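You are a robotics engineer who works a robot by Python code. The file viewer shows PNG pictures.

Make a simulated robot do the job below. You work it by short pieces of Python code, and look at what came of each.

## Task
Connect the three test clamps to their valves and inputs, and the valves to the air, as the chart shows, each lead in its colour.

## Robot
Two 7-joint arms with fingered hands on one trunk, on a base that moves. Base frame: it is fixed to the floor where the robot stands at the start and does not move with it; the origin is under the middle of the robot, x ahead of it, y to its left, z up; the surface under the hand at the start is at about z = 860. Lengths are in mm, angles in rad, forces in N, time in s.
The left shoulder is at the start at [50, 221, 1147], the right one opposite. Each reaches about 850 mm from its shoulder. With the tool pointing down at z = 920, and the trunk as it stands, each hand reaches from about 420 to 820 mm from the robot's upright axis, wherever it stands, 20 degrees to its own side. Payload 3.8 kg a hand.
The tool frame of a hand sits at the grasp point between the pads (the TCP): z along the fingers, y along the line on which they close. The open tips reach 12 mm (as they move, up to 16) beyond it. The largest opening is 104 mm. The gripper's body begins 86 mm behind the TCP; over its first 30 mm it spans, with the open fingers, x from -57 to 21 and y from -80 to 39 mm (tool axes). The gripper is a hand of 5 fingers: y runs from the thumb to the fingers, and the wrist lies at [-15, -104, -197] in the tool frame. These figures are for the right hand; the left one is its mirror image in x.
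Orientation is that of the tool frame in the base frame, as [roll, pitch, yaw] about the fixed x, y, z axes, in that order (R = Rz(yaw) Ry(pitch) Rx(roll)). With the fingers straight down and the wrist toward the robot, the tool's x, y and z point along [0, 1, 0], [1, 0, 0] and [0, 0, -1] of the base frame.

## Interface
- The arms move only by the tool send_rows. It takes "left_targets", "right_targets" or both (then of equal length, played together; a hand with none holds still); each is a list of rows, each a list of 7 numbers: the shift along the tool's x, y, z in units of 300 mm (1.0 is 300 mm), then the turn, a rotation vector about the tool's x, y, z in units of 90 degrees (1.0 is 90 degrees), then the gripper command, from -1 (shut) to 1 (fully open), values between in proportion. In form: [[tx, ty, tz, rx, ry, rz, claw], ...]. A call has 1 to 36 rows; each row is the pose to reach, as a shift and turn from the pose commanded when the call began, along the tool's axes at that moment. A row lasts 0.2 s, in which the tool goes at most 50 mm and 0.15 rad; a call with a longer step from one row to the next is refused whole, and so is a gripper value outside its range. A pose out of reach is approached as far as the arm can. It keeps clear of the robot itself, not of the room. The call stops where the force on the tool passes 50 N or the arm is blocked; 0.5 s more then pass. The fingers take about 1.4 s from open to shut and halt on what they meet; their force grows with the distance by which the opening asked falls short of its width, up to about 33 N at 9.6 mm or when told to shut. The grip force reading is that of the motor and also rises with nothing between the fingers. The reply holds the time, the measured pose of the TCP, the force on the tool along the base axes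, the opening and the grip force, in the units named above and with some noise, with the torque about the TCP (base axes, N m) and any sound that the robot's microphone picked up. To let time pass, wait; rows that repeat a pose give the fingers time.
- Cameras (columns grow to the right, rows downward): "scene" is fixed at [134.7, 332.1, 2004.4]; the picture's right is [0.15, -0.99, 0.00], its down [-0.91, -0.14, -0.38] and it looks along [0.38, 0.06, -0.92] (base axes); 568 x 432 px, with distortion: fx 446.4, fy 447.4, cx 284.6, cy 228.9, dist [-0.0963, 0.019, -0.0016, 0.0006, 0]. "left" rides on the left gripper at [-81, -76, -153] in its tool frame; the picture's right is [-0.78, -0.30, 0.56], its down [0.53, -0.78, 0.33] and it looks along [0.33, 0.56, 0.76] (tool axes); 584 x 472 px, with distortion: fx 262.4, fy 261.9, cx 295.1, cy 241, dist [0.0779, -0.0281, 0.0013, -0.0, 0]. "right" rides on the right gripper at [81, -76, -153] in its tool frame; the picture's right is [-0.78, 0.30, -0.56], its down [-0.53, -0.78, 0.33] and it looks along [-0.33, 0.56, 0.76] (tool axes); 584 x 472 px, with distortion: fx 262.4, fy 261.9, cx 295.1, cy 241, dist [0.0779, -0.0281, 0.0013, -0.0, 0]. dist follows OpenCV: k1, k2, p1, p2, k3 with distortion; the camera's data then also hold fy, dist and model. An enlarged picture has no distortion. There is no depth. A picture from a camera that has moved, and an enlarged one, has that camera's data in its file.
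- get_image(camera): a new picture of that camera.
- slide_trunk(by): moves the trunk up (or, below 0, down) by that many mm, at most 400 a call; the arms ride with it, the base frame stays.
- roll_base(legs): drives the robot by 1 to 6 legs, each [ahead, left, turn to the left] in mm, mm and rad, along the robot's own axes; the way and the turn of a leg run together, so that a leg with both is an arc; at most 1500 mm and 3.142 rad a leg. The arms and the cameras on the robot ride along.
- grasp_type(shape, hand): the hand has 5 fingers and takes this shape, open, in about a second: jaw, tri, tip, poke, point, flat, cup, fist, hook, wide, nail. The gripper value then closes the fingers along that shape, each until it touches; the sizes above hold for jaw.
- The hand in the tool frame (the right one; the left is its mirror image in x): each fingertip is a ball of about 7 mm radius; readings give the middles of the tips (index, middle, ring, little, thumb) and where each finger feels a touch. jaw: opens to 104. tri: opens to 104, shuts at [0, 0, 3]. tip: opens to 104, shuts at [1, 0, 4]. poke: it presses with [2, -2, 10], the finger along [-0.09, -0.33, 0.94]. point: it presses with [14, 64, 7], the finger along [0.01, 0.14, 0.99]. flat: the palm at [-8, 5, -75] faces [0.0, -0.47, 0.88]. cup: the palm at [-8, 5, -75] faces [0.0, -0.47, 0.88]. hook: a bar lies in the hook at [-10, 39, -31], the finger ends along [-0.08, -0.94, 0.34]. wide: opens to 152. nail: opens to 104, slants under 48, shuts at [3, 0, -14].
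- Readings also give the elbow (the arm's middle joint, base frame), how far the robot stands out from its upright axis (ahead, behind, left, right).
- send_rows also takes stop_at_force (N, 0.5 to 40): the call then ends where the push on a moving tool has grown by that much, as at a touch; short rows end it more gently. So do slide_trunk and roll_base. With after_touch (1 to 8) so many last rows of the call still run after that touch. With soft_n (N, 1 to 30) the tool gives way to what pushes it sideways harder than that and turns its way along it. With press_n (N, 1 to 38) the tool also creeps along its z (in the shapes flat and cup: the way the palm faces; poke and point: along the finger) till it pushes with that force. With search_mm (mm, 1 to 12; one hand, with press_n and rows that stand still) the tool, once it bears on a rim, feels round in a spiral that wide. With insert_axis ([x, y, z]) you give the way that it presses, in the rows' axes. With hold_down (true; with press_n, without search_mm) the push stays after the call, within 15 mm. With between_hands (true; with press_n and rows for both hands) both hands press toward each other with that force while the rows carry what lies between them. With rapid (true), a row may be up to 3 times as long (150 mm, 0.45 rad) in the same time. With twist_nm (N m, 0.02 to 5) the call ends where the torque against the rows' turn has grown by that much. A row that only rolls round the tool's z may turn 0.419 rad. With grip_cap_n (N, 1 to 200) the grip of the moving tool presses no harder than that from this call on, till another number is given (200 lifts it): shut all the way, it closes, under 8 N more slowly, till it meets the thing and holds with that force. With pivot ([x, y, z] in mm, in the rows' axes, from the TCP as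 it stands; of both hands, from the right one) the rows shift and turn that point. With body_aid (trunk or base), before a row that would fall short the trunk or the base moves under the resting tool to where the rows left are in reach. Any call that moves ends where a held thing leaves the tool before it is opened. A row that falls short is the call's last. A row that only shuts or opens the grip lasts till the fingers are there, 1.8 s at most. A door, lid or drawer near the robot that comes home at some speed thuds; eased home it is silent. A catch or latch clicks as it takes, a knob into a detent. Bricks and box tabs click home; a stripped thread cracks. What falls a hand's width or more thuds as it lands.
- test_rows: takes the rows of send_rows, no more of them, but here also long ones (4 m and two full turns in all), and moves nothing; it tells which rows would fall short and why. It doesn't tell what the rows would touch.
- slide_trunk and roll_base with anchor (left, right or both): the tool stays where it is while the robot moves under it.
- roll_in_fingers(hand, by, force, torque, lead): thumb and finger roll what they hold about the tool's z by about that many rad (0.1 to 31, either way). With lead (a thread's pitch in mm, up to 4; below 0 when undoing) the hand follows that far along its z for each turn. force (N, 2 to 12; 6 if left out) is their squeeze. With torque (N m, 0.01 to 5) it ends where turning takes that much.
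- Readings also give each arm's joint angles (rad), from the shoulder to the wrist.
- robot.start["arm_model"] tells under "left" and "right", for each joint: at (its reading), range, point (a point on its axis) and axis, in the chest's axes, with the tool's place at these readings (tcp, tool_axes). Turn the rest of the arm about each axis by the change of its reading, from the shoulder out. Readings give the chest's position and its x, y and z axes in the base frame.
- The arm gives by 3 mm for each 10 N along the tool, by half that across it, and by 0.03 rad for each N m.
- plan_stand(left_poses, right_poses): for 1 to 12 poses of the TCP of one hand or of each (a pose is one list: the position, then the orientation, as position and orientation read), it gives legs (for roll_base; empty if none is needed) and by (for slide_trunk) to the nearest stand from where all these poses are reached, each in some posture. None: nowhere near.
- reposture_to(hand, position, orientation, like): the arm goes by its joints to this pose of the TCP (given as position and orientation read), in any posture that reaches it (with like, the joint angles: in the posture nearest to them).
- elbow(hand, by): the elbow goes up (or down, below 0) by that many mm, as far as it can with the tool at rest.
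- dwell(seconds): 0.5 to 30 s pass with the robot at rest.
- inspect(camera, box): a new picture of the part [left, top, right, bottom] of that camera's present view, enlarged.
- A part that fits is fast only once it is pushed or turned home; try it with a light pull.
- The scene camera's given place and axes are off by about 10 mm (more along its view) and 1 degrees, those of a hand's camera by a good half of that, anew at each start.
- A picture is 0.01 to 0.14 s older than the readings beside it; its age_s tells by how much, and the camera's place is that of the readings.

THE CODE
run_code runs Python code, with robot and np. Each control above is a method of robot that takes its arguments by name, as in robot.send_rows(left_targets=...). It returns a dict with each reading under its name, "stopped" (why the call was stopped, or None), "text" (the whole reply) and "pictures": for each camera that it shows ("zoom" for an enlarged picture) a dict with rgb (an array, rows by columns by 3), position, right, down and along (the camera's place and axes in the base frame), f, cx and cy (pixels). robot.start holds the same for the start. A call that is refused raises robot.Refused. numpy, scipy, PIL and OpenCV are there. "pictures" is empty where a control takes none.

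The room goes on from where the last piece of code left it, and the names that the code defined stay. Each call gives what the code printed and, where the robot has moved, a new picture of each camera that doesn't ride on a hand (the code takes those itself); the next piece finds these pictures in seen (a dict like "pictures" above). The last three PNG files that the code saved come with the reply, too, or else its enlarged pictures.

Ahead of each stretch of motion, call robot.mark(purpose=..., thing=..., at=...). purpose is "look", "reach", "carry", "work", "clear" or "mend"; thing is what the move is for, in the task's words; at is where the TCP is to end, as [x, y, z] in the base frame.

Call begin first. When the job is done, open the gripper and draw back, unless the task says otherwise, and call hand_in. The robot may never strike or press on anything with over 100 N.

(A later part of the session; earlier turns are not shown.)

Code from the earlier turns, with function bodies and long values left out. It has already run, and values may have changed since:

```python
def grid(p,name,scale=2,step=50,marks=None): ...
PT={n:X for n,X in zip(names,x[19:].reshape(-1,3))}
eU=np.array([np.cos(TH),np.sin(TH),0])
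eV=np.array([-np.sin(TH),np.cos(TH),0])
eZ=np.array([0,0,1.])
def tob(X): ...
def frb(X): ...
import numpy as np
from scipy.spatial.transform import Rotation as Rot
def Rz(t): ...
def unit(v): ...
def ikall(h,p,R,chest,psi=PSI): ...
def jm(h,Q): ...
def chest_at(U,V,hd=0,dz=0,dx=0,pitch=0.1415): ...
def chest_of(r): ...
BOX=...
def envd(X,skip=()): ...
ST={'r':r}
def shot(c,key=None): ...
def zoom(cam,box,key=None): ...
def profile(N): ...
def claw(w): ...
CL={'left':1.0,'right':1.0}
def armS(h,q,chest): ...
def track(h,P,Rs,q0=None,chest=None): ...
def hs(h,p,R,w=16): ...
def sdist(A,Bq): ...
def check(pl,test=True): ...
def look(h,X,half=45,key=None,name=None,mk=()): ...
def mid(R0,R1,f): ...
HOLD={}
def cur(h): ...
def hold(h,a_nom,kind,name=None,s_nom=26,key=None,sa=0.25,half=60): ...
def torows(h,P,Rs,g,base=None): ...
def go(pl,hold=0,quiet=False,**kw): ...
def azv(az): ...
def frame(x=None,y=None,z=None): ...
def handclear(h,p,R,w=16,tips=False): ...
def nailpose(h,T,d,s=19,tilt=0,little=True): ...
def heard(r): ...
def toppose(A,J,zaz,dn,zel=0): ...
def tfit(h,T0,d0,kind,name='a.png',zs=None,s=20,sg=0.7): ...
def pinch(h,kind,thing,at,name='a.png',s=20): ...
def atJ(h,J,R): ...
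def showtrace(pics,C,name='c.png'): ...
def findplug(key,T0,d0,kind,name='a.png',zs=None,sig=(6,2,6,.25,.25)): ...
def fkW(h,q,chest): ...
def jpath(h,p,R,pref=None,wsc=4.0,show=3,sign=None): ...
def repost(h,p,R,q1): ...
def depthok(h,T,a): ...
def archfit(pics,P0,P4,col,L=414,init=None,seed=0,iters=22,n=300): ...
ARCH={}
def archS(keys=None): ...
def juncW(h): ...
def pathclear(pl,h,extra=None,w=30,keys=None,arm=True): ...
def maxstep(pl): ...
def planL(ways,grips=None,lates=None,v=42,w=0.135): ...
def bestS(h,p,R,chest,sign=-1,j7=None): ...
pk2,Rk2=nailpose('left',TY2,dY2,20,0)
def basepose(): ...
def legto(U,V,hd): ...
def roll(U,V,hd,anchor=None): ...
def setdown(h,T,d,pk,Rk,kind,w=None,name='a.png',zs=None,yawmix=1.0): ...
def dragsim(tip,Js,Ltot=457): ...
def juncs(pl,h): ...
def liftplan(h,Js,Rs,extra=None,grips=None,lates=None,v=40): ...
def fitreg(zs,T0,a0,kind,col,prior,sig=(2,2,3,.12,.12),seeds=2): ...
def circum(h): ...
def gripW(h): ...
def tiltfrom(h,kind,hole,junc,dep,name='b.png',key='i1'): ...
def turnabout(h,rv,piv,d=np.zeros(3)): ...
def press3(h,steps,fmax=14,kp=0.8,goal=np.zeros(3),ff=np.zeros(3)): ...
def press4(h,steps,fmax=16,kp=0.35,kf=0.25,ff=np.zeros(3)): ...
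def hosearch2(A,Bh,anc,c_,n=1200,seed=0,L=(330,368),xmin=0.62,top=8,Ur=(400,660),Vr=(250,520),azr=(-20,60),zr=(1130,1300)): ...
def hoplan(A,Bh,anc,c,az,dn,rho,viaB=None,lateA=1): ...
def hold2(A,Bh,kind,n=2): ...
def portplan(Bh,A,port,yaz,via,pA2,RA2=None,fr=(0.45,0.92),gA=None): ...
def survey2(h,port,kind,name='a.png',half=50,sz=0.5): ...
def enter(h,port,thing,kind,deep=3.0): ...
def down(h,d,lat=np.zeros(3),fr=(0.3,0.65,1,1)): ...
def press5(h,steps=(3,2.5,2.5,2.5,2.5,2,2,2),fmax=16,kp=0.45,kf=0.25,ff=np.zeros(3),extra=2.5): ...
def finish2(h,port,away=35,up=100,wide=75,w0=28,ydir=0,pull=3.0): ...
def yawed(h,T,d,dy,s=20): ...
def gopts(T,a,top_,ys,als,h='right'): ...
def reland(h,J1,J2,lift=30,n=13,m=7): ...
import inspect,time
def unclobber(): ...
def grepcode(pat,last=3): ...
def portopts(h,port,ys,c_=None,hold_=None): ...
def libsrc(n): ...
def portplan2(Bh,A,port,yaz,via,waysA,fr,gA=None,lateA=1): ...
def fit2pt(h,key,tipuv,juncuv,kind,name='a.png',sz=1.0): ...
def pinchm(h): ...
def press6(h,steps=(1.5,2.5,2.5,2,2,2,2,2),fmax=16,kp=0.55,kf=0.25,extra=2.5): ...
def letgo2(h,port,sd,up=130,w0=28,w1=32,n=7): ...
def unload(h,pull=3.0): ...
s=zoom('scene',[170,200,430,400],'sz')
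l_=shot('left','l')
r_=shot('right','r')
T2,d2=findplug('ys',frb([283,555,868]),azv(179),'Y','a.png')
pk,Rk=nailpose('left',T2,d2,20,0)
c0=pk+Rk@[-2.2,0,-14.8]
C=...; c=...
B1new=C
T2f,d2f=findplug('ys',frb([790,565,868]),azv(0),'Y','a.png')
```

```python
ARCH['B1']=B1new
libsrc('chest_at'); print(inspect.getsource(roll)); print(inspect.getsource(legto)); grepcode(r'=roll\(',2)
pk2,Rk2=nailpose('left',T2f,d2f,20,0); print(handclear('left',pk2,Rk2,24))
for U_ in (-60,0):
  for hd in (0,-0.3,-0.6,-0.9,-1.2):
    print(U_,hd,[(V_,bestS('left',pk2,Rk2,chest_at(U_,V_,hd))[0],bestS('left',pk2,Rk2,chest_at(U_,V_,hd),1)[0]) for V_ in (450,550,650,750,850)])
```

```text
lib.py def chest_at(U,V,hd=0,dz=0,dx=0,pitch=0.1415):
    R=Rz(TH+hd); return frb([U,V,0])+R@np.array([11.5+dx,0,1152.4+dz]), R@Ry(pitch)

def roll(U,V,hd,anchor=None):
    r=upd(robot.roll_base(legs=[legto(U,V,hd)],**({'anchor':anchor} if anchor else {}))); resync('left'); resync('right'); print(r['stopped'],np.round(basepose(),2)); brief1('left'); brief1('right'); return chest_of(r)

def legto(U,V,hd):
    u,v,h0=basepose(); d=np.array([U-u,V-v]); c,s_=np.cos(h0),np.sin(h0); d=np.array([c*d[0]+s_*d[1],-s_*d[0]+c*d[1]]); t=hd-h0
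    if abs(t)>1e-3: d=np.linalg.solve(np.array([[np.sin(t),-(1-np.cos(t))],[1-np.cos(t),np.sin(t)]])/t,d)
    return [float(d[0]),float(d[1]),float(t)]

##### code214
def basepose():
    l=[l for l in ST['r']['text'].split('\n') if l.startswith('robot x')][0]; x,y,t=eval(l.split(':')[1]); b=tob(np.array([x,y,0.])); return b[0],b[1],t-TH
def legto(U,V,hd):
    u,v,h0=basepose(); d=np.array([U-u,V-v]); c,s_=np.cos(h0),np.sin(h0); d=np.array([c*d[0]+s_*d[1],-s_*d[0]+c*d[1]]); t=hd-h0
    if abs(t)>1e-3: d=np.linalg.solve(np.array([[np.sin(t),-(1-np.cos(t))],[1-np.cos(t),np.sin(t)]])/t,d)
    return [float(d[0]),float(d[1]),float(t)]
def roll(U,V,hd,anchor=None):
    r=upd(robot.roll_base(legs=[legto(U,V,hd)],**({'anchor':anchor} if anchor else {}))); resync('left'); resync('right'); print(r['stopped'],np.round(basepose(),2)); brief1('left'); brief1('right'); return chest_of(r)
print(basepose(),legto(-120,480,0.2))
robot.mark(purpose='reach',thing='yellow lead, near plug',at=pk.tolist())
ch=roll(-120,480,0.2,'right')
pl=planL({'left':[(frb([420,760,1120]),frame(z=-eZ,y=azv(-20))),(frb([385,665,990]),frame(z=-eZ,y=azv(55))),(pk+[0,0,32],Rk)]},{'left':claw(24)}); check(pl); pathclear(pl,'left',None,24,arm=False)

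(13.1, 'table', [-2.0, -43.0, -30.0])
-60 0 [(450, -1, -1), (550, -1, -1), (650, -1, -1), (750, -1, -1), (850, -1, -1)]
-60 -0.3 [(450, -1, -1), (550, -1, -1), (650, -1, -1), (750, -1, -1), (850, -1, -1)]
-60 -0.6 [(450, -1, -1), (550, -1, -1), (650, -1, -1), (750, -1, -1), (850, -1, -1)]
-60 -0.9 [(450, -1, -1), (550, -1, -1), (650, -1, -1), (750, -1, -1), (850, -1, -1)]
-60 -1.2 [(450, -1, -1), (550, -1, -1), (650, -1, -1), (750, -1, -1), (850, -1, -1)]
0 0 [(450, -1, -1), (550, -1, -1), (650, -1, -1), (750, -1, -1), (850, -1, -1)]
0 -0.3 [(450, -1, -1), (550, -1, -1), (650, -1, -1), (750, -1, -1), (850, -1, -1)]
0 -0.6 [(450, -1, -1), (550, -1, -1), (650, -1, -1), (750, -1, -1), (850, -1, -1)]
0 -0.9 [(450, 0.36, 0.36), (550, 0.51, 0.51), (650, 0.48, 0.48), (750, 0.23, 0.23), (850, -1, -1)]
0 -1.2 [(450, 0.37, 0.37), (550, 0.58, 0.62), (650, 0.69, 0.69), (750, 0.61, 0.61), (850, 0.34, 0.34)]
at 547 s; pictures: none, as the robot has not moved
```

```python
def trackroll(h,p,R,q0,B0,B1,n=14):
    """joint path of a resting tool while the base goes from B0 to B1 along an arc"""
    out=[]; q=q0
    u,v,h0=B0; d=np.array([B1[0]-u,B1[1]-v]); c,s_=np.cos(h0),np.sin(h0); d=np.array([c*d[0]+s_*d[1],-s_*d[0]+c*d[1]]); t=B1[2]-h0
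    d=np.linalg.solve(np.array([[np.sin(t),-(1-np.cos(t))],[1-np.cos(t),np.sin(t)]])/t,d)
    for f in np.arange(1,n+1)/n:
        tf=t*f; x=np.array([[np.sin(tf),-(1-np.cos(tf))],[1-np.cos(tf),np.sin(tf)]])@d/t; x=np.array([c*x[0]-s_*x[1],s_*x[0]+c*x[1]])+[u,v]
        Q,info=track(h,p[None],Rot.from_matrix([R]),q,chest_at(x[0],x[1],h0+tf))
        if Q is None: print('lost at',f); return None
        q=Q[-1]; out.append((round(x[0]),round(x[1]),round(h0+tf,2),info[1],q.round(1).tolist()))
    for o_ in out[1::3]+[out[-1]]: print(o_)
    return q
print(np.round(ST['r']['left_joint angles'],2))
for P_,Rr in (([470,640,1060],Rk2),([500,660,1040],mid(Rk2,frame(z=unit(-eZ+0.5*azv(0)),y=azv(-60)),0.6))):
    pl=planL({'left':[(frb(P_),Rr)]},{'left':claw(24)}); check(pl,False); pathclear(pl,'left',None,24,arm=False)
    Q,info=track('left',*pl['left'][:2]); print(Q[::3].round(1))
    trackroll('left',frb(P_),Rr,Q[-1],basepose(),(0,620,-1.1))
```

```text
[ 1.7  1.  -1.4  1.9  1.4  0.3  0.6]
left N 14 clear 0 (99.0, 'table', [-2.0, 21.693877551020407, -14.0]) track (0.93, 0.38, 126) [2.07, 0.18, -2.17, 0.68, -0.31, 1.39, 1.78]
arm-arm 13 252
[[204, 99], [203, 99], [203, 99], [202, 99], [201, 99], [195, 99], [190, 99], [185, 99], [178, 99], [172, 99], [167, 99], [163, 99], [160, 99], [160, 99]]
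[[ 1.8  1.  -1.6  1.8  1.3  0.3  0.7]
 [ 2.2  0.8 -2.1  1.6  0.6  0.5  1.4]
 [ 2.2  0.6 -2.2  1.3  0.2  0.8  1.7]
 [ 2.2  0.4 -2.1  1.  -0.1  1.1  1.8]
 [ 2.1  0.2 -2.2  0.7 -0.3  1.4  1.8]]
(-117, 507, np.float64(0.01), 0.37, [2.2, 0.5, -2.2, 1.1, -0.4, 1.2, 1.9])
(-101, 546, np.float64(-0.27), 0.31, [2.5, 1.0, -2.3, 1.6, -0.7, 1.1, 2.2])
(-75, 580, np.float64(-0.54), 0.42, [1.3, 1.5, -0.8, 1.9, -1.1, 1.3, 2.6])
(-40, 605, np.float64(-0.82), 0.33, [1.5, 2.1, -1.0, 2.2, -0.9, 1.2, 2.5])
(0, 620, np.float64(-1.1), 0.01, [2.0, 2.6, -1.2, 2.4, -1.0, 1.5, 2.7])
(0, 620, np.float64(-1.1), 0.01, [2.0, 2.6, -1.2, 2.4, -1.0, 1.5, 2.7])
left N 13 clear 0 (99.0, 'table', [-2.0, 21.67032967032967, -14.0]) track (0.81, 0.37, 123) [2.15, 0.4, -2.17, 1.12, -0.5, 0.85, 1.93]
arm-arm 10 263
[[204, 99], [204, 99], [204, 99], [204, 99], [204, 99], [200, 99], [198, 99], [194, 99], [190, 99], [188, 99], [187, 99], [187, 99], [188, 99]]
[[ 1.7  1.  -1.5  1.9  1.2  0.2  0.8]
 [ 2.1  0.9 -2.   1.7  0.6  0.4  1.4]
 [ 2.2  0.7 -2.1  1.5  0.1  0.6  1.7]
 [ 2.2  0.5 -2.2  1.2 -0.3  0.8  1.9]
 [ 2.2  0.4 -2.2  1.1 -0.5  0.9  1.9]]
lost at 1.0
at 547 s; pictures: none, as the robot has not moved
```

```python
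for st in ((0,580,-1.1),(0,620,-1.1),(0,620,-1.2),(0,660,-1.2),(0,700,-1.25)):
    c_=chest_at(*st); sc,q=bestS('left',pk2,Rk2,c_); 
    p3,R3=nailpose('left',frb([860,660,868]),azv(90),20,0); s3,q3=bestS('left',p3,R3,c_)
    Rd=frame(z=unit(-eZ+0.6*azv(0)),y=azv(-20)); sd_,qd=bestS('left',frb([935,590,880]),Rd,c_)
    print(st,sc,q.round(1),s3,None if q3 is None else q3.round(1),sd_,None if qd is None else qd.round(1))
print([l for l in ST['r']['text'].split('\n') if l.startswith('stands')])
```

```text
(0, 580, -1.1) 0.64 [-0.2  1.2  0.6  1.   1.7 -1.3 -1.2] 0.86 [ 1.5  0.5  1.7  1.2 -0.9 -1.  -0.8] 0.96 [-0.2  1.   0.7  1.3  0.6 -0.6  0.2]
(0, 620, -1.1) 0.65 [ 0.   1.2  0.5  1.   1.6 -1.3 -1.1] 0.86 [-0.1  1.1  0.6  1.2  0.7 -1.1  0.6] 0.95 [-0.   1.   0.6  1.3  0.6 -0.6  0.3]
(0, 620, -1.2) 0.68 [-0.4  1.2  0.8  1.   1.7 -1.3 -1.2] 0.86 [ 1.5  0.5  1.7  1.2 -0.9 -1.  -0.7] 0.86 [-0.3  1.   0.9  1.3  0.6 -0.6  0.2]
(0, 660, -1.2) 0.68 [-0.1  1.2  0.7  1.   1.6 -1.3 -1.1] 0.87 [-0.2  1.1  0.7  1.2  0.7 -1.1  0.6] 0.95 [-0.2  1.   0.7  1.3  0.5 -0.7  0.3]
(0, 700, -1.25) 0.68 [-0.1  1.2  0.7  1.   1.6 -1.3 -1. ] 0.86 [ 1.5  0.5  1.7  1.2 -1.  -0.9 -0.6] 0.95 [-0.1  1.   0.7  1.3  0.5 -0.7  0.4]
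['stands out: [693.0, 355.0, 512.0, 482.0]']
at 547 s; pictures: none, as the robot has not moved
```

```python
def sweep(B1,n=16,hands=('left','right')):
    u,v,h0=basepose(); d=np.array(legto(*B1)); t=d[2]; c,s_=np.cos(h0),np.sin(h0); ch_=chest_of(ST['r']); out={h:[] for h in hands}
    for f in np.arange(1,n+1)/n:
        tf=t*f; x=(np.array([[np.sin(tf),-(1-np.cos(tf))],[1-np.cos(tf),np.sin(tf)]])@d[:2]/t) if abs(t)>1e-3 else d[:2]*f; x=np.array([c*x[0]-s_*x[1],s_*x[0]+c*x[1]])+[u,v]
        for h in hands:
            S=np.r_[hs(h,*cur(h),ST['r'][h+'_width']),armS(h,np.array(ST['r'][h+'_joint angles']),ch_)].copy(); S[:,:3]=(S[:,:3]-frb([u,v,0]))@Rz(tf).T+frb([x[0],x[1],0])
            out[h].append((round(sdist(S,archS())),round(float((envd(S[:,:3])[0].min(1)-S[:,3]).min()))))
    for h in hands: print(h,out[h])
    return min(min(min(x) for x in out[h]) for h in hands)
m=sweep((-5,620,-1.15))
if m>20:
    robot.mark(purpose='reach',thing='yellow lead, far plug',at=pk2.tolist())
    ch=roll(-5,620,-1.15); print(ST['r']['text'][-400:])
```

```text
left [(175, 255), (151, 246), (128, 239), (108, 234), (94, 217), (88, 204), (88, 193), (80, 185), (61, 182), (42, 182), (33, 183), (35, 186), (40, 186), (42, 182), (34, 180), (34, 180)]
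right [(67, 171), (75, 171), (92, 173), (91, 172), (86, 173), (92, 179), (110, 183), (135, 185), (165, 194), (200, 204), (237, 216), (267, 227), (299, 236), (333, 248), (367, 268), (402, 293)]
None [ -4.9 613.1  -1.2]
t 550.5 None [] left [ 221.4   95.4 1229.9] F [-0.4, 0.0, 0.1] w 30.7 g 0.1 tips [-1.8, 22.0, -13.6] [-2.4, -22.9, -14.6] touch []
t 550.5 None [] right [ -32.7  -76.5 1104. ] F [-0.7, 0.3, -0.6] w 31.6 g 0.0 tips [8.8, 23.7, 4.2] [0.2, -23.9, 2.9] touch []
.3, -61.7], [0.2, -23.9, 2.9]]
right_joint angles: [1.693, 0.831, -1.11, 1.007, 1.85, -1.4, -0.52]
right_elbow: [-313.9, 177.7, 1169.0]
trunk travel left (down, up): [-236.0, 221.0]
robot x, y, heading: [-79.1, 608.0, -1.063]
stands out: [693.0, 341.0, 512.0, 482.0]
chest position: [-71.8, 605.0, 1163.4]
chest axes: [[0.4804, -0.8676, -0.1289], [0.8748, 0.4844, -0.0002], [0.0626, -0.1126, 0.9917]]
at 550 s; pictures: scene
```

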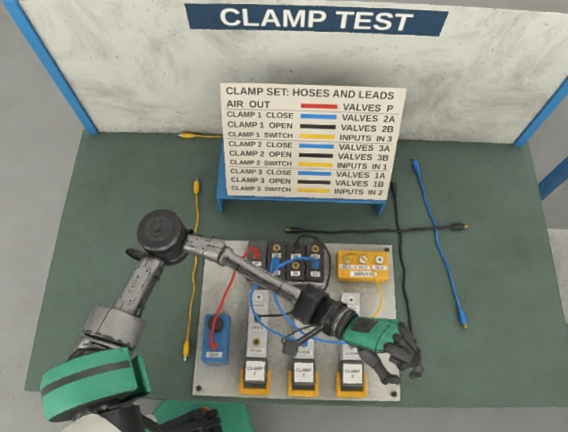

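```python
pv=frb([735,610,1060])
q1=jpath('left',pv,Rk2,sign=-1)
q0=np.array(ST['r']['left_joint angles']); ch=chest_of(ST['r'])
ways=[]
for f in (0.25,0.5,0.75):
    pp,RR=fkW('left',q0+(q1-q0)*f,ch); print(tob(pp).round(),tob(RR[:,2]).round(2),tob(RR[:,1]).round(2)); ways.append((pp,RR))
W_=[(frb(x),w_[1]) for x,w_ in zip(([390,170,1235],[560,330,1220],[680,500,1160]),ways)]+[(frb([765,585,1000]),Rk2),(pk2+[0,0,32],Rk2)]
pl=planL({'left':W_},{'left':claw(24)}); check(pl); pathclear(pl,'left',None,24,arm=False)
Q,info=track('left',*pl['left'][:2]); print(Q[::2].round(1)); print([round(sdist(armS('left',q,ch),archS())) for q in Q])
```

```text
from [1.66, 0.96, -1.45, 1.86, 1.35, 0.26, 0.64] to [1.52, 1.99, -1.2, 1.29, 2.11, -1.42, -0.97] margin 0.58
[([221.0, 96.0, 1230.0], 210.4, 177, 296), ([340.0, 75.0, 1190.0], 216.0, 189, 373), ([459.0, 92.0, 1148.0], 204.7, 203, 479), ([564.0, 144.0, 1110.0], 166.4, 197, 534), ([647.0, 221.0, 1078.0], 86.4, 160, 540), ([705.0, 314.0, 1056.0], 28.6, 142, 543), ([737.0, 415.0, 1046.0], -5.0, 160, 545), ([746.0, 515.0, 1048.0], 11.0, 208, 546), ([735.0, 610.0, 1060.0], 93.1, 231, 544)]
[ 459.   92. 1148.] [-0.2 -0.8 -0.6] [ 0.1 -0.7  0.8]
[ 647.  221. 1078.] [ 0.1 -0.5 -0.9] [ 0.2 -0.9  0.5]
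[ 737.  415. 1046.] [ 0.1 -0.1 -1. ] [ 0.2 -1.   0.2]
left N 26 clear 25 (24.0, 'riser', [-5.0, 44.0, -46.0]) track (1.22, 0.35, 105) [1.24, 1.75, -1.52, 1.03, 2.51, -1.03, -1.34]
arm-arm 0 304
left hand would fall short: row 6, 7, 8, 9, 10, 11, 12, 13, 14, 15, 16, 17, 18, 19, 20, 21, 22 (row 6: joint 3, 5 at its end (1 is at the shoulder); short by 36.0 mm and 0.105 rad; another posture of the arm reaches the last pose; with body_aid the robot looks for a place from which the rows are in reach)
left fingertips at the last pose, as now bent (base frame): [[705.0, 641.0, 898.0], [711.0, 667.0, 932.0], [726.0, 675.0, 940.0], [736.0, 678.0, 946.0], [696.0, 685.0, 899.0]]
[[100, 99], [104, 99], [115, 99], [115, 99], [119, 99], [127, 99], [139, 99], [154, 99], [153, 99], [142, 99], [136, 99], [139, 99], [147, 99], [158, 99], [175, 99], [191, 99], [209, 99], [225, 85], [239, 70], [252, 59], [263, 58], [267, 61], [263, 51], [262, 32], [262, 26], [262, 24]]
[[ 1.5  1.  -1.3  1.9  1.3  0.2  0.7]
 [ 1.2  1.  -0.8  2.   1.1 -0.2  0.7]
 [ 1.1  1.2 -0.6  2.1  1.1 -0.5  0.7]
 [ 1.   1.3 -0.4  2.1  1.3 -0.7  0.6]
 [ 1.   1.6 -0.4  2.1  1.5 -0.7  0.4]
 [ 1.1  1.8 -0.5  2.   1.8 -0.8  0.1]
 [ 1.2  2.  -0.6  1.9  2.  -0.9 -0.1]
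 [ 1.2  2.  -0.7  1.8  2.1 -1.  -0.3]
 [ 1.2  2.1 -0.8  1.6  2.2 -1.1 -0.6]
 [ 1.1  2.1 -0.9  1.4  2.3 -1.2 -0.8]
 [ 1.1  2.  -1.1  1.2  2.4 -1.2 -1.1]
 [ 1.1  1.9 -1.3  1.1  2.4 -1.1 -1.2]
 [ 1.2  1.8 -1.5  1.   2.5 -1.  -1.3]]
[18, 17, 30, 49, 74, 99, 125, 149, 176, 201, 223, 240, 245, 250, 253, 255, 257, 256, 254, 249, 243, 238, 232, 226, 222, 221]
at 550 s; pictures: scene
```

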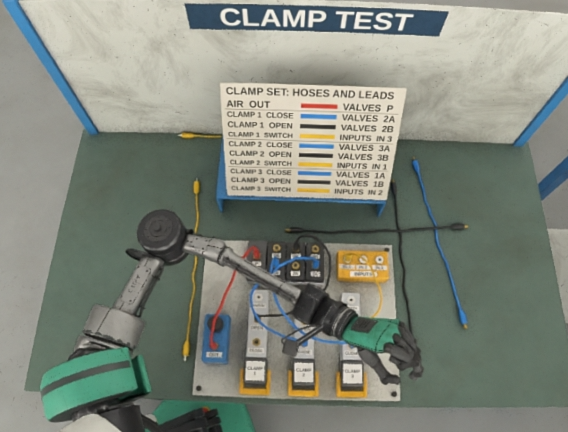

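```python
def jclear(h,q0,q1,ch_,w=30,n=13):
    e=[];a_=[]
    for f in np.linspace(0,1,n)[1:]:
        q=q0+(q1-q0)*f; pp,RR=fkW(h,q,ch_); S=np.r_[hs(h,pp,RR,w),armS(h,q,ch_)]; e.append(float((envd(S[:,:3])[0].min(1)-S[:,3]).min())); a_.append(sdist(S,archS()))
    return round(min(e)),round(min(a_))
for P_ in ([640,560,1200],[660,600,1160],[690,600,1150],[620,480,1200],[700,620,1120]):
    Q,E,ps,Wr=ikall('left',frb(P_),Rk2,ch,np.radians(np.arange(-180,180,6.))); sc=jm('left',Q); k=(Q[:,5]<0)&(sc>0.4)&(Q[:,4]>0.5)
    for q in Q[k][::2]: print(P_,q.round(1),round(float(jm('left',q)),2),jclear('left',q0,q,ch))
```

```text
[640, 560, 1200] [ 1.3  2.  -0.7  1.5  2.1 -1.6 -0.6] 0.42 (112, 40)
[640, 560, 1200] [ 1.1  2.2 -0.7  1.5  2.3 -1.5 -0.6] 0.41 (91, 35)
[660, 600, 1160] [ 1.5  2.1 -0.9  1.5  2.1 -1.6 -0.7] 0.43 (85, 40)
[690, 600, 1150] [ 1.5  2.  -0.9  1.4  2.1 -1.6 -0.8] 0.42 (56, 39)
[690, 600, 1150] [ 1.2  2.1 -0.9  1.4  2.2 -1.5 -0.8] 0.46 (38, 34)
[620, 480, 1200] [ 1.3  1.8 -0.6  1.6  1.9 -1.6 -0.3] 0.4 (156, 38)
[620, 480, 1200] [ 1.1  1.9 -0.5  1.6  2.1 -1.5 -0.4] 0.53 (134, 36)
[620, 480, 1200] [ 0.9  2.1 -0.5  1.6  2.3 -1.4 -0.5] 0.48 (112, 33)
[700, 620, 1120] [ 1.6  2.  -1.1  1.4  2.  -1.6 -0.8] 0.43 (41, 40)
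[700, 620, 1120] [ 1.3  2.1 -1.   1.4  2.2 -1.5 -0.9] 0.46 (24, 34)
at 550 s; pictures: none, as the robot has not moved
```

```python
pv=frb([665,590,1165]); Q,E,ps,Wr=ikall('left',pv,Rk2,ch,np.radians(np.arange(-180,180,3.))); q1=Q[np.argmin(((Q-[1.3,2.05,-0.8,1.45,2.15,-1.55,-0.7])**2).sum(1))]; print(q1.round(2),jclear('left',q0,q1,ch))
robot.mark(purpose='reach',thing='yellow lead, far plug',at=pk2.tolist())
r=repost('left',pv,Rk2,q1)
pl=planL({'left':[(frb([750,590,1040]),Rk2),(pk2+[0,0,32],Rk2)]},{'left':claw(24)}); check(pl)
if 'every row' in robot.test_rows(left_targets=torows('left',*pl['left']))['text']:
    go(pl,hold=1); T,d,pk,Rk=tfit('left',T2f,d2f,'Y'); print(np.round(ST['r']['left_joint angles'],2))
```

```text
[ 1.4  2.1 -0.8  1.5  2.2 -1.5 -0.7] (73, 37)
[1.37, 2.09, -0.84, 1.49, 2.16, -1.54, -0.71] [-1.   1.6  1.2] None
left N 10 clear 9 (24.0, 'riser', [-5.0, 44.0, -46.0]) track (0.21, 0.41, 102) [1.38, 1.76, -1.6, 1.05, 2.45, -1.04, -1.31]
arm-arm 0 541
every row is in reach
left fingertips at the last pose, as now bent (base frame): [[706.0, 640.0, 898.0], [712.0, 667.0, 932.0], [727.0, 674.0, 940.0], [737.0, 678.0, 946.0], [697.0, 684.0, 899.0]]
["left joints allow a turn about the tool's z of: [0.524, -0.698]"]
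err [-1.  -0.9  0.4] 0.004 t 556.5 None [] left [778.6 574.3 884.9] F [0.2, 0.4, 0.5] w 24.2 g 0.0 tips [-1.8, 19.0, -13.1] [-2.0, -19.5, -15.1] touch []
plug [798.1 574.8 867.3] az 3 score 46 moved [ 2.1 -0.9 -0.7]
left tip(tool) [18.7  1.9 18. ] alpha -87.7 ay 1.3 s 21.9 off [-1.3  1.6 31.2] tip(bench) [798.1 574.8 867.3] tilt 87.9
[ 1.4  1.8 -1.6  1.   2.5 -1.  -1.3]
at 556 s; pictures: scene, a.png
```

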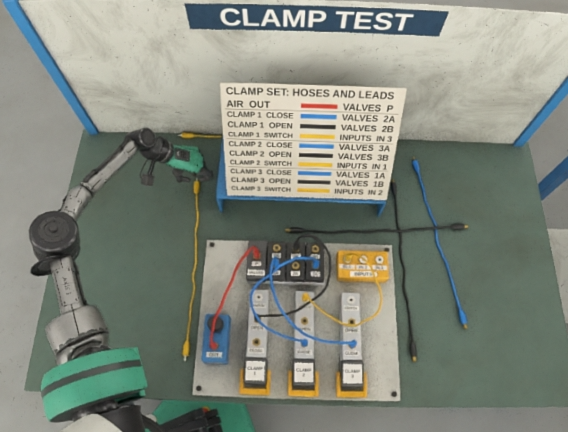

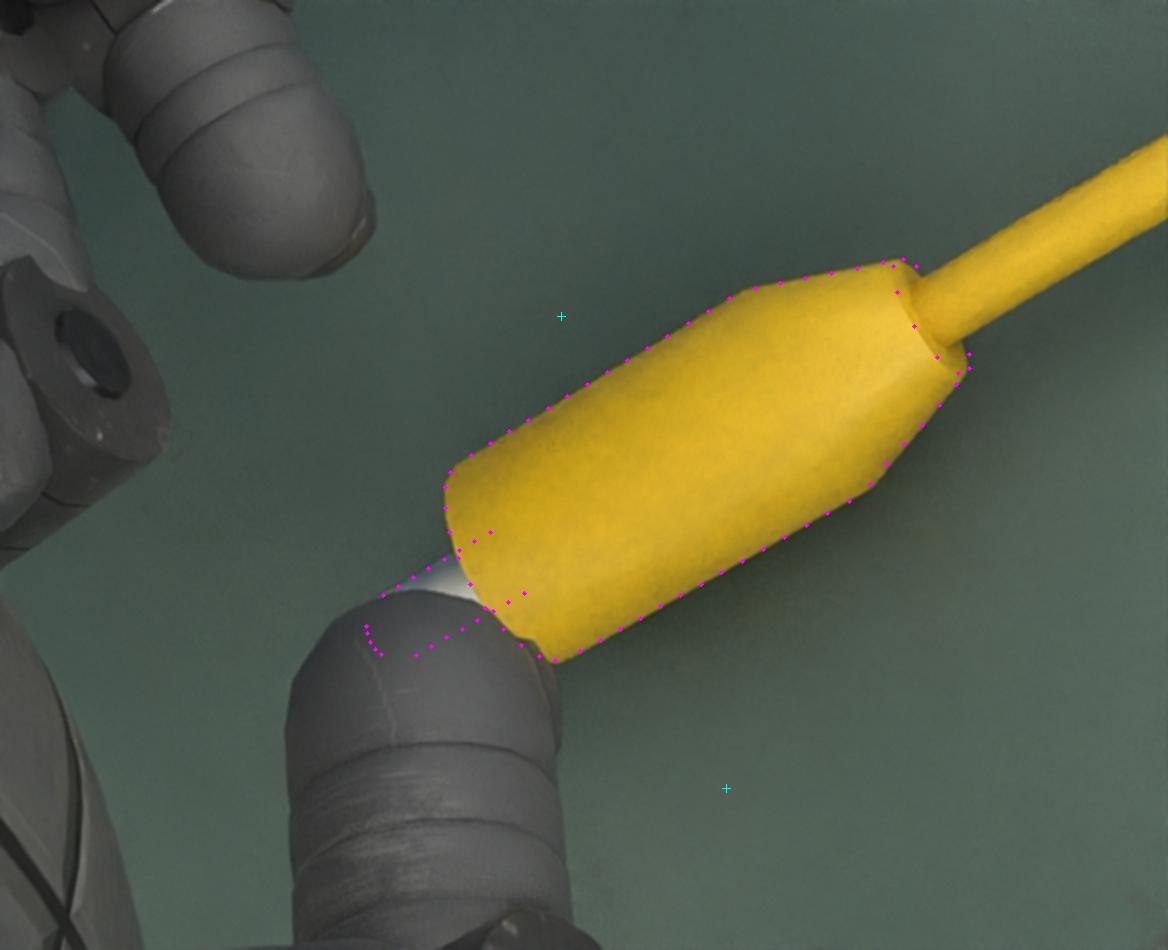

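```python
T,a=setdown('left',T,d,pk,Rk,'Y'); print(depthok('left',T,a),ST['r']['left_ft_force'])
```

```text
["left joints allow a turn about the tool's z of: [0.349, -0.698]"]
err [-1.  1.  1.] 0.002 t 557.6 None [] left [780.4 569.9 854.9] F [-0.8, 0.6, -0.9] w 24.2 g 0.1 tips [-1.8, 19.0, -13.1] [-2.0, -19.5, -15.1] touch []
t 558.6 None [] left [779.5 570.4 853.2] F [0.0, -1.5, 4.4] w 24.8 g 0.0 tips [-2.0, 18.8, -13.3] [-2.0, -19.5, -15.1] touch [[-6.7, 15.6, -6.7]]
score 56 left tip(tool) [ 17.8  -3.2 -13.7] alpha -90.0 ay -1.0 s 19.8 off [-0.  -2.5  0.5] tip(bench) [797.4 575.5 867.7] tilt 89.8
True [0.0, -1.5, 4.4]
at 559 s; pictures: scene, a.png
```

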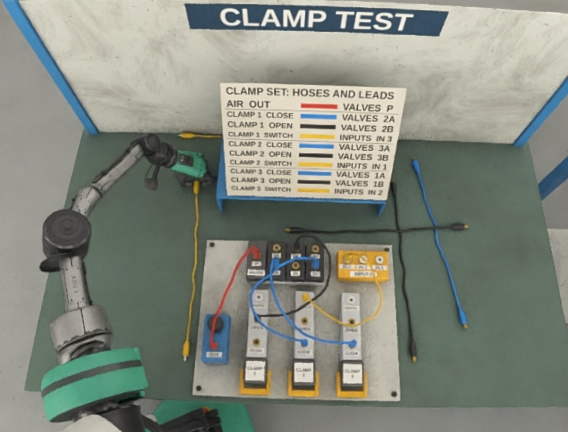

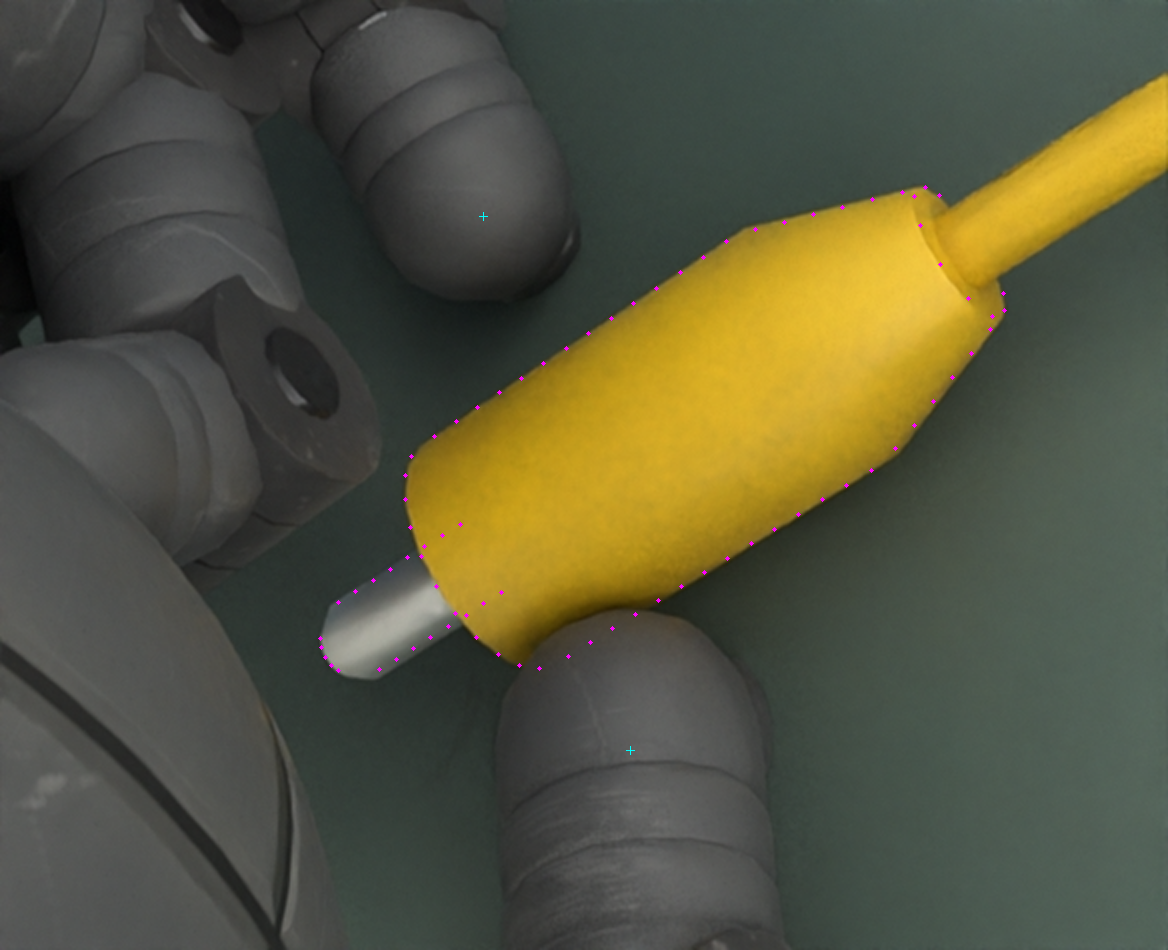

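```python
pinch('left','Y','yellow lead',frb([455,680,1320]))
RT=toppose('left',[0,0,0],-25,-58,-32)[1]; print(tob(RT[:,2]).round(2),tob(RT[:,1]).round(2),tob(RT[:,0]).round(2))
R0=cur('left')[1]
for Jm,f in (([600,620,1150],0.6),([620,620,1180],0.8),([620,600,1200],1.0),([580,560,1200],1.0)):
    pl=liftplan('left',[[715,590,980],Jm],[mid(R0,RT,0.2),mid(R0,RT,f)]); check(pl,False); Q,info=track('left',*pl['left'][:2])
    trackroll('left',pl['left'][0][-1],pl['left'][1][-1].as_matrix(),Q[-1],basepose(),(-121,478,0.2))
```

```text
t 559.3 None [] left [779.5 570.7 853.4] F [1.8, -1.5, 4.1] w 14.7 g 4.3 tips [-3.6, 13.2, -14.0] [-2.3, -15.5, -15.2] touch [[-5.9, 10.6, -8.7], [-1.6, -9.2, -15.0]]
["left joints allow a turn about the tool's z of: [0.349, -0.698]"]
err [ 1.6 -0.5  2.2] 0.006 t 560.4 None [] left [780.3 571.4 874.9] F [-0.5, 0.3, -0.2] w 10.2 g 12.2 tips [-4.7, 10.9, -13.8] [-2.3, -13.7, -15.3] touch [[-4.8, 6.6, -14.3], [-3.1, -9.0, -15.6]]
   moved [-1.6  0.5 21.8]
score 45 left tip(tool) [ 16.6   1.6 -15.5] alpha -91.9 ay 3.4 s 20.2 off [-0.1  1.8 -0.3] tip(bench) [795.  571.4 891.5] tilt 91.5
[ 0.8 -0.4 -0.5] [-0.1 -0.9  0.5] [0.6 0.3 0.7]
left N 11 clear 0 (27.5, 'riser', [-5.0, 40.0, -46.0]) track (0.64, 0.14, 39) [2.27, 2.42, -1.24, 2.06, 1.8, -1.36, -0.84]
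arm-arm 9 528
lost at 0.8571428571428571
left N 11 clear 0 (27.6, 'riser', [-5.0, 40.0, -46.0]) track (0.67, 0.18, 27) [2.49, 2.38, -1.27, 2.06, 1.69, -1.36, -0.92]
arm-arm 9 529
lost at 0.8571428571428571
left N 12 clear 0 (27.8, 'riser', [-5.0, 40.0, -46.0]) track (0.77, 0.15, 21) [2.64, 2.41, -1.34, 2.16, 1.6, -1.26, -0.97]
arm-arm 11 526
lost at 0.9285714285714286
left N 12 clear 0 (28.2, 'riser', [-5.0, 40.0, -46.0]) track (0.85, 0.13, 27) [2.57, 2.44, -1.35, 2.34, 1.55, -1.18, -0.79]
arm-arm 11 525
(-32, 606, np.float64(-0.99), 0.3, [2.6, 2.2, -1.6, 2.2, 1.5, -1.0, -0.8])
(-67, 586, np.float64(-0.69), 0.54, [2.3, 1.7, -1.7, 2.0, 1.7, -0.6, -0.8])
(-96, 556, np.float64(-0.39), 0.87, [1.7, 1.2, -1.2, 1.6, 1.9, -0.6, -1.1])
(-114, 519, np.float64(-0.1), 0.81, [1.7, 0.7, -1.1, 1.2, 2.0, -0.7, -1.4])
(-121, 478, np.float64(0.2), 0.5, [1.8, 0.1, -1.0, 0.6, 2.2, -0.9, -1.8])
(-121, 478, np.float64(0.2), 0.5, [1.8, 0.1, -1.0, 0.6, 2.2, -0.9, -1.8])
at 560 s; pictures: scene, a.png
```

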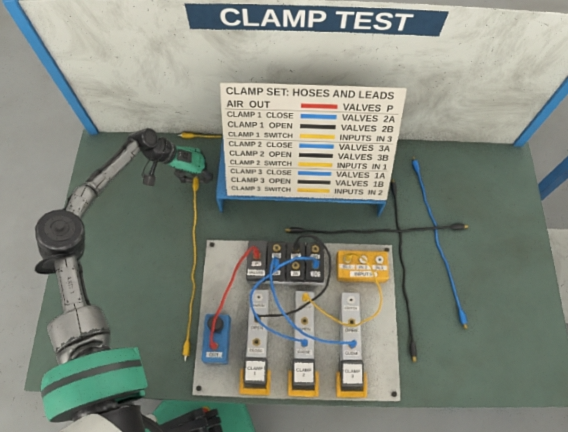

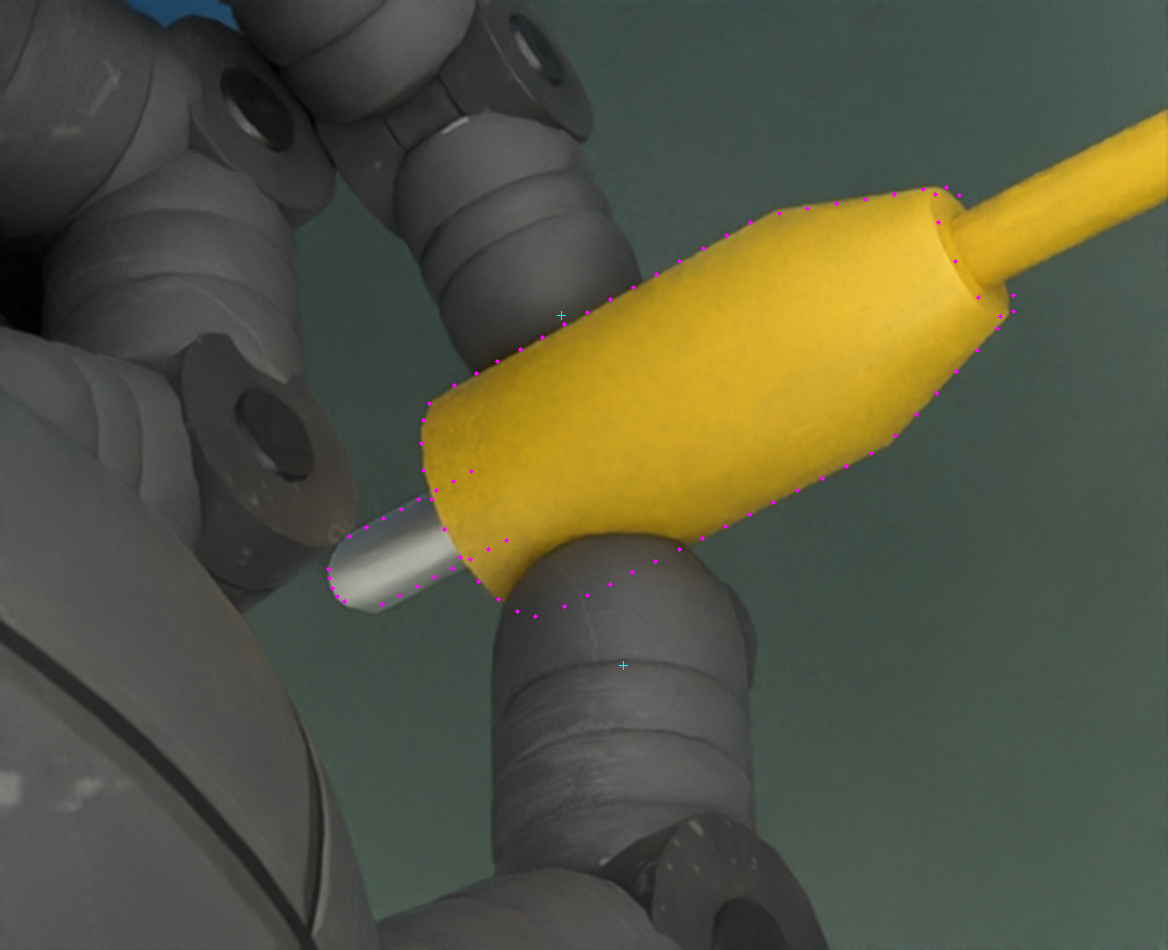

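```python
rng=np.random.default_rng(0); cA=chest_of(ST['r']); cB=chest_at(-112,480,0.2); res=[]
for i in range(500):
    J=np.array([rng.uniform(500,660),rng.uniform(545,660),rng.uniform(1080,1290)]).round(-1); zaz=round(rng.uniform(-70,10),-1); dn=round(rng.uniform(-70,0),-1); zel=round(rng.uniform(-60,-10),-1)
    R_=toppose('left',[0,0,0],zaz,dn,zel)[1]; p_,_=atJ('left',J,R_)
    sa,qa=bestS('left',p_,R_,cA,-1,-1)
    if sa<0.3 or qa[5]>-0.3: continue
    sb,qb=bestS('left',p_,R_,cB,-1,-1)
    if sb<0.3 or qb[5]>-0.3: continue
    res.append((min(sa,sb),J.tolist(),zaz,dn,zel,sa,qa.round(1).tolist(),sb,qb.round(1).tolist()))
res.sort(key=lambda x:-x[0])
for r_ in res[:8]: print(r_)
```

```text
(0.32, [510.0, 640.0, 1250.0], -50.0, -10.0, -60.0, 0.33, [-0.7, 0.8, 2.2, 2.2, 1.8, -1.7, -0.1], 0.32, [1.7, -0.1, 0.2, 0.7, 0.8, -1.6, -0.9])
(0.31, [570.0, 660.0, 1260.0], -20.0, -60.0, -30.0, 0.34, [-0.4, 0.9, 2.1, 2.2, 1.6, -1.6, -0.9], 0.31, [1.7, -0.1, 0.2, 0.7, 1.0, -1.4, -1.7])
(0.3, [520.0, 630.0, 1220.0], -40.0, -60.0, -30.0, 0.3, [-0.1, 0.8, 1.9, 2.2, 1.9, -1.7, -1.0], 0.31, [1.6, -0.1, 0.2, 0.7, 1.2, -1.6, -1.9])
at 560 s; pictures: none, as the robot has not moved
```

```python
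def ride(p,R,B0,B1):
    Q=Rz(B1[2]-B0[2]); return Q@(p-frb([B0[0],B0[1],0]))+frb([B1[0],B1[1],0]),Q@R
R1=mid(R0,RT,0.25); pl=liftplan('left',[[730,580,940],[700,590,1020]],[mid(R0,RT,0.08),R1]); check(pl); Q,info=track('left',*pl['left'][:2])
for B1 in ((-112,480,-0.75),(-112,480,-0.85),(-112,500,-0.8)):
    p_,R_=ride(pl['left'][0][-1],pl['left'][1][-1].as_matrix(),basepose(),B1); print(B1,tob(p_).round())
    for Jt in ([480,700,1290],[470,720,1300]):
        pt,_=atJ('left',Jt,RT); P=np.array([p_+(pt-p_)*f for f in np.linspace(0.1,1,10)]); Rs=Rot.from_matrix([mid(R_,RT,f) for f in np.linspace(0.1,1,10)])
        Q2,info=track('left',P,Rs,Q[-1],chest_at(*B1)); print(Jt,info,None if Q2 is None else Q2[-1].round(1))
        if Q2 is not None: trackroll('left',pt,RT,Q2[-1],B1,(-112.1,480,0.2),n=9)
```

```text
left N 6 clear 0 (27.3, 'riser', [-5.0, 40.0, -46.0]) track (0.14, 0.4, 90) [1.44, 2.16, -1.38, 1.55, 2.3, -0.96, -1.17]
arm-arm 5 540
every row is in reach
left fingertips at the last pose, as now bent (base frame): [[654.0, 664.0, 1025.0], [653.0, 684.0, 1066.0], [668.0, 691.0, 1076.0], [677.0, 694.0, 1084.0], [651.0, 689.0, 1023.0]]
(-112, 480, -0.75) [ 570.  771. 1014.]
[480, 700, 1290] (0.14, 0.32, 39) [ 2.   2.1 -0.9  1.7  2.3 -1.2 -1.3]
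(-112, 480, np.float64(-0.54), 0.55, [1.9, 1.8, -1.0, 1.6, 2.3, -1.1, -1.3])
(-112, 480, np.float64(-0.22), 0.62, [1.7, 1.3, -0.9, 1.5, 2.2, -1.0, -1.4])
(-112, 480, np.float64(0.09), 0.72, [1.8, 0.8, -0.9, 1.2, 2.1, -1.1, -1.4])
(-112, 480, np.float64(0.2), 0.72, [1.8, 0.6, -0.9, 1.1, 2.1, -1.1, -1.5])
[470, 720, 1300] (0.16, 0.31, 33) [ 2.   2.1 -0.9  1.6  2.3 -1.3 -1.3]
(-112, 480, np.float64(-0.54), 0.53, [1.9, 1.9, -1.0, 1.6, 2.3, -1.1, -1.3])
(-112, 480, np.float64(-0.22), 0.61, [1.7, 1.4, -0.8, 1.5, 2.3, -1.1, -1.4])
(-112, 480, np.float64(0.09), 0.72, [1.8, 0.8, -0.8, 1.2, 2.1, -1.1, -1.4])
(-112, 480, np.float64(0.2), 0.73, [1.8, 0.6, -0.8, 1.1, 2.1, -1.1, -1.5])
(-112, 480, -0.85) [ 595.  701. 1014.]
[480, 700, 1290] (0.22, 0.29, 24) [ 2.2  2.1 -0.9  1.6  2.1 -1.4 -1.2]
(-112, 480, np.float64(-0.62), 0.65, [2.1, 1.9, -1.1, 1.7, 2.2, -1.2, -1.3])
(-112, 480, np.float64(-0.27), 0.41, [2.6, 1.4, -1.8, 1.5, 2.4, -0.9, -1.4])
(-112, 480, np.float64(0.08), 0.19, [2.2, 0.9, -1.6, 1.2, 2.7, -0.9, -1.7])
(-112, 480, np.float64(0.2), 0.2, [2.1, 0.7, -1.5, 1.1, 2.7, -0.9, -1.7])
[470, 720, 1300] (0.24, 0.29, 21) [ 2.2  2.1 -0.9  1.6  2.1 -1.5 -1.3]
(-112, 480, np.float64(-0.62), 0.63, [2.1, 1.9, -1.1, 1.6, 2.2, -1.2, -1.3])
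(-112, 480, np.float64(-0.27), 0.48, [2.3, 1.5, -1.5, 1.5, 2.4, -1.0, -1.4])
(-112, 480, np.float64(0.08), 0.26, [2.1, 0.9, -1.5, 1.2, 2.6, -1.0, -1.6])
(-112, 480, np.float64(0.2), 0.28, [2.0, 0.7, -1.4, 1.1, 2.6, -1.0, -1.7])
(-112, 500, -0.8) [ 583.  756. 1014.]
[480, 700, 1290] (0.17, 0.31, 36) [ 2.   2.1 -1.   1.7  2.2 -1.2 -1.3]
(-114, 496, np.float64(-0.58), 0.57, [1.9, 1.9, -1.0, 1.7, 2.3, -1.1, -1.3])
(-115, 489, np.float64(-0.24), 0.69, [1.6, 1.3, -0.7, 1.5, 2.2, -1.0, -1.3])
(-113, 482, np.float64(0.09), 0.77, [1.7, 0.8, -0.8, 1.2, 2.1, -1.1, -1.4])
(-112, 480, np.float64(0.2), 0.78, [1.8, 0.6, -0.8, 1.1, 2.1, -1.1, -1.5])
[470, 720, 1300] (0.19, 0.3, 27) [ 2.1  2.1 -0.9  1.7  2.2 -1.3 -1.2]
(-114, 496, np.float64(-0.58), 0.64, [2.1, 1.9, -1.1, 1.6, 2.2, -1.2, -1.3])
(-115, 489, np.float64(-0.24), 0.37, [2.6, 1.4, -1.8, 1.5, 2.5, -1.0, -1.5])
(-113, 482, np.float64(0.09), 0.14, [2.2, 0.9, -1.6, 1.2, 2.7, -0.9, -1.7])
(-112, 480, np.float64(0.2), 0.16, [2.1, 0.7, -1.5, 1.1, 2.7, -1.0, -1.7])
at 560 s; pictures: scene
```

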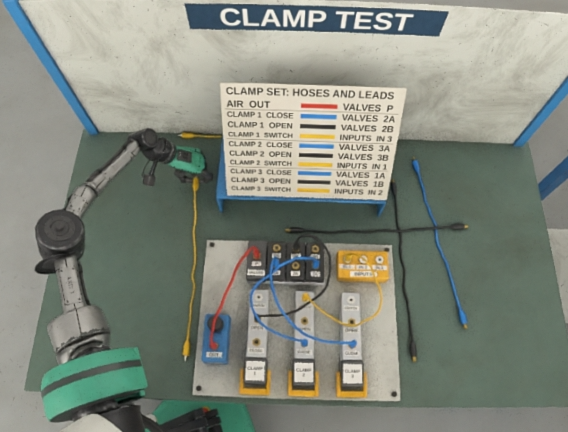

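```python
go(pl); m=sweep((-115,480,-0.68)); ch=roll(-115,480,-0.68)
Rn=cur('left')[1]; J0=tob(juncW('left')); print(J0)
pl=liftplan('left',[[520,790,1150],[480,770,1280],[460,760,1345]],[mid(Rn,RT,0.45),mid(Rn,RT,0.85),RT]); check(pl); Q,info=track('left',*pl['left'][:2])
D=dragsim([283,555],juncs(pl,'left')); print(D[::len(D)//8].round().tolist(),D[-1].round())
trackroll('left',pl['left'][0][-1],RT,Q[-1],basepose(),(-118,478,0.2),n=9)
```

```text
["left joints allow a turn about the tool's z of: [1.396, -0.873]"]
err [ 1.7 -1.2  2.6] 0.006 t 562.0 None [] left [ 735.4  589.3 1011.1] F [-0.1, -0.5, 1.4] w 10.1 g 12.5 tips [-4.7, 10.9, -13.8] [-2.3, -13.7, -15.3] touch [[-4.4, 6.4, -15.5], [-3.2, -9.4, -16.2]]
left [(255, 102), (262, 119), (269, 137), (277, 150), (284, 155), (290, 155), (295, 155), (300, 155), (305, 155), (310, 155), (315, 155), (320, 155), (326, 155), (331, 155), (336, 155), (342, 155)]
right [(414, 298), (407, 290), (400, 283), (394, 276), (387, 269), (381, 262), (374, 256), (368, 250), (361, 245), (355, 241), (349, 238), (343, 236), (335, 234), (326, 234), (317, 233), (308, 231)]
None [-110.7  479.7   -0.7]
t 564.2 None [] left [ 542.3  826.4 1011.8] F [-0.2, 0.6, -0.8] w 10.3 g 11.5 tips [-2.8, 11.2, -14.8] [-2.9, -13.2, -14.0] touch [[-4.3, 7.3, -14.3], [-3.0, -9.2, -15.6]]
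t 564.2 None [] right [ 207.5 -133.5 1104.2] F [-0.2, 0.0, 0.9] w 31.6 g 0.1 tips [8.8, 23.7, 4.2] [0.2, -23.9, 2.9] touch []
[ 510.3  811.1 1017.7]
left N 12 clear 0 (99.0, 'table', [-2.0, 15.0, -14.0]) track (0.11, 0.39, 36) [1.76, 1.98, -0.69, 1.45, 2.34, -1.35, -1.35]
arm-arm 1 540
every row is in reach
left fingertips at the last pose, as now bent (base frame): [[382.0, 808.0, 1373.0], [353.0, 836.0, 1399.0], [357.0, 846.0, 1414.0], [360.0, 852.0, 1424.0], [382.0, 831.0, 1362.0]]
[[283.0, 555.0, -132.0, 343.0], [283.0, 555.0, -133.0, 342.0], [283.0, 555.0, -135.0, 338.0], [283.0, 555.0, -135.0, 332.0], [301.0, 573.0, -135.0, 296.0], [329.0, 602.0, -133.0, 240.0], [376.0, 654.0, -131.0, 163.0], [464.0, 762.0, 26.0, 1.0]] [460. 760.  26.   0.]
(-112, 480, np.float64(-0.47), 0.59, [1.6, 1.7, -0.5, 1.4, 2.3, -1.3, -1.3])
(-115, 480, np.float64(-0.18), 0.68, [1.7, 1.2, -0.6, 1.3, 2.1, -1.3, -1.3])
(-117, 478, np.float64(0.1), 0.69, [1.9, 0.7, -0.7, 1.0, 2.1, -1.3, -1.5])
(-118, 478, np.float64(0.2), 0.67, [1.9, 0.5, -0.7, 0.8, 2.0, -1.3, -1.5])
at 564 s; pictures: scene
```

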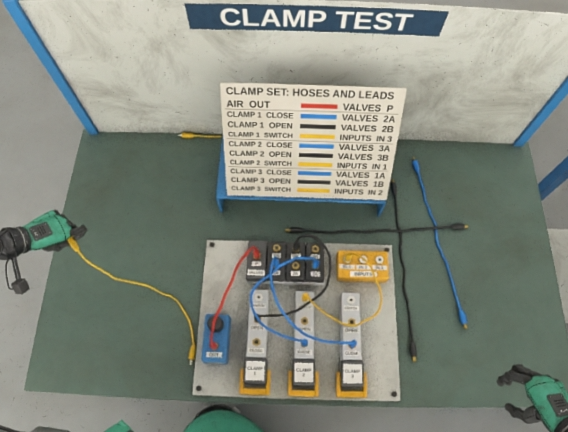

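```python
def liftrows(h,J1,R1,zs_end=(1272,1290,1302,1311,1317,1321,1325,1331,1336),n=8,zm=1248):
    J0=tob(juncW(h)); R0_=cur(h)[1]; J1=np.array(J1,float); f=profile(n+4)[0][:n]; f=f/f[-1]
    Js=[np.r_[J0[:2]+(J1[:2]-J0[:2])*x*0.85,J0[2]+(zm-J0[2])*x] for x in f]; m=len(zs_end)
    Js+=[np.r_[J0[:2]+(J1[:2]-J0[:2])*min(1,0.85+0.05*(i+1)),z_] for i,z_ in enumerate(zs_end)]
    fr=list(f*0.8)+[min(1,0.8+0.07*(i+1)) for i in range(m)]
    PR=[atJ(h,J,mid(R0_,R1,x)) for J,x in zip(Js,fr)]
    pl={h:(np.array([p for p,_ in PR]),Rot.from_matrix([R for _,R in PR]),np.full(len(PR),CL[h]))}; print(maxstep(pl)); return pl
pl=liftrows('left',[460,760],RT); check(pl)
go(pl,hold=1); print(heard(ST['r']))
m=sweep((-118,478,0.2),hands=('right',))
if m>20:
    ch=roll(-118,478,0.2,'left'); print(np.round(ST['r']['left_joint angles'],2))
    hold('left',HOLD['left'][1],'Y',None,s_nom=21); print(tob(juncW('left')))
    z=look('scene',frb([440,740,890]),42,'ls'); grid(z,'a.png')
```

```text
{'left': (37, 0.102)}
left N 17 clear 0 (99.0, 'table', [-2.0, 15.0, -14.0]) track (0.15, 0.33, 39) [1.76, 2.01, -0.73, 1.47, 2.38, -1.32, -1.38]
arm-arm 3 538
every row is in reach
left fingertips at the last pose, as now bent (base frame): [[383.0, 808.0, 1364.0], [353.0, 836.0, 1390.0], [357.0, 846.0, 1405.0], [360.0, 852.0, 1415.0], [382.0, 831.0, 1353.0]]
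["left joints allow a turn about the tool's z of: [1.92, -1.047]"]
err [1.4 1.2 0. ] 0.006 t 568.5 None [] left [ 492.4  760.7 1353.3] F [-0.6, 0.0, -0.4] w 10.3 g 12.7 tips [-2.8, 11.2, -14.8] [-2.9, -13.2, -14.0] touch [[-4.1, 7.0, -15.3], [-2.9, -8.9, -15.6]]
[]
right [(266, 230), (235, 230), (206, 230), (177, 226), (151, 218), (127, 206), (108, 194), (94, 185), (85, 179), (84, 173), (85, 173), (94, 175), (82, 172), (76, 172), (67, 172), (65, 169)]
None [-113.2  480.     0.2]
t 576.2 None [] left [ 484.9  779.4 1353. ] F [0.1, 0.7, -0.5] w 9.8 g 12.2 tips [-4.9, 10.1, -14.3] [-3.7, -14.5, -14.8] touch [[-3.7, 7.1, -14.7], [-3.8, -8.8, -14.6]]
t 576.2 None [] right [ 561.8  338.9 1103.6] F [-0.6, 0.4, -0.3] w 31.6 g 0.0 tips [8.8, 23.7, 4.2] [0.2, -23.9, 2.9] touch []
[ 1.8  0.6 -0.7  0.9  2.  -1.3 -1.5]
score 38 left tip(tool) [ 15.2  -1.1 -17.4] alpha -94.9 ay -2.3 s 19.6 off [-0.   1.9 -1.1] tip(bench) [ 479.3  791.8 1372.8] tilt 138.1
[ 451.5  773.3 1335.6]
at 577 s; pictures: scene, a.png
```

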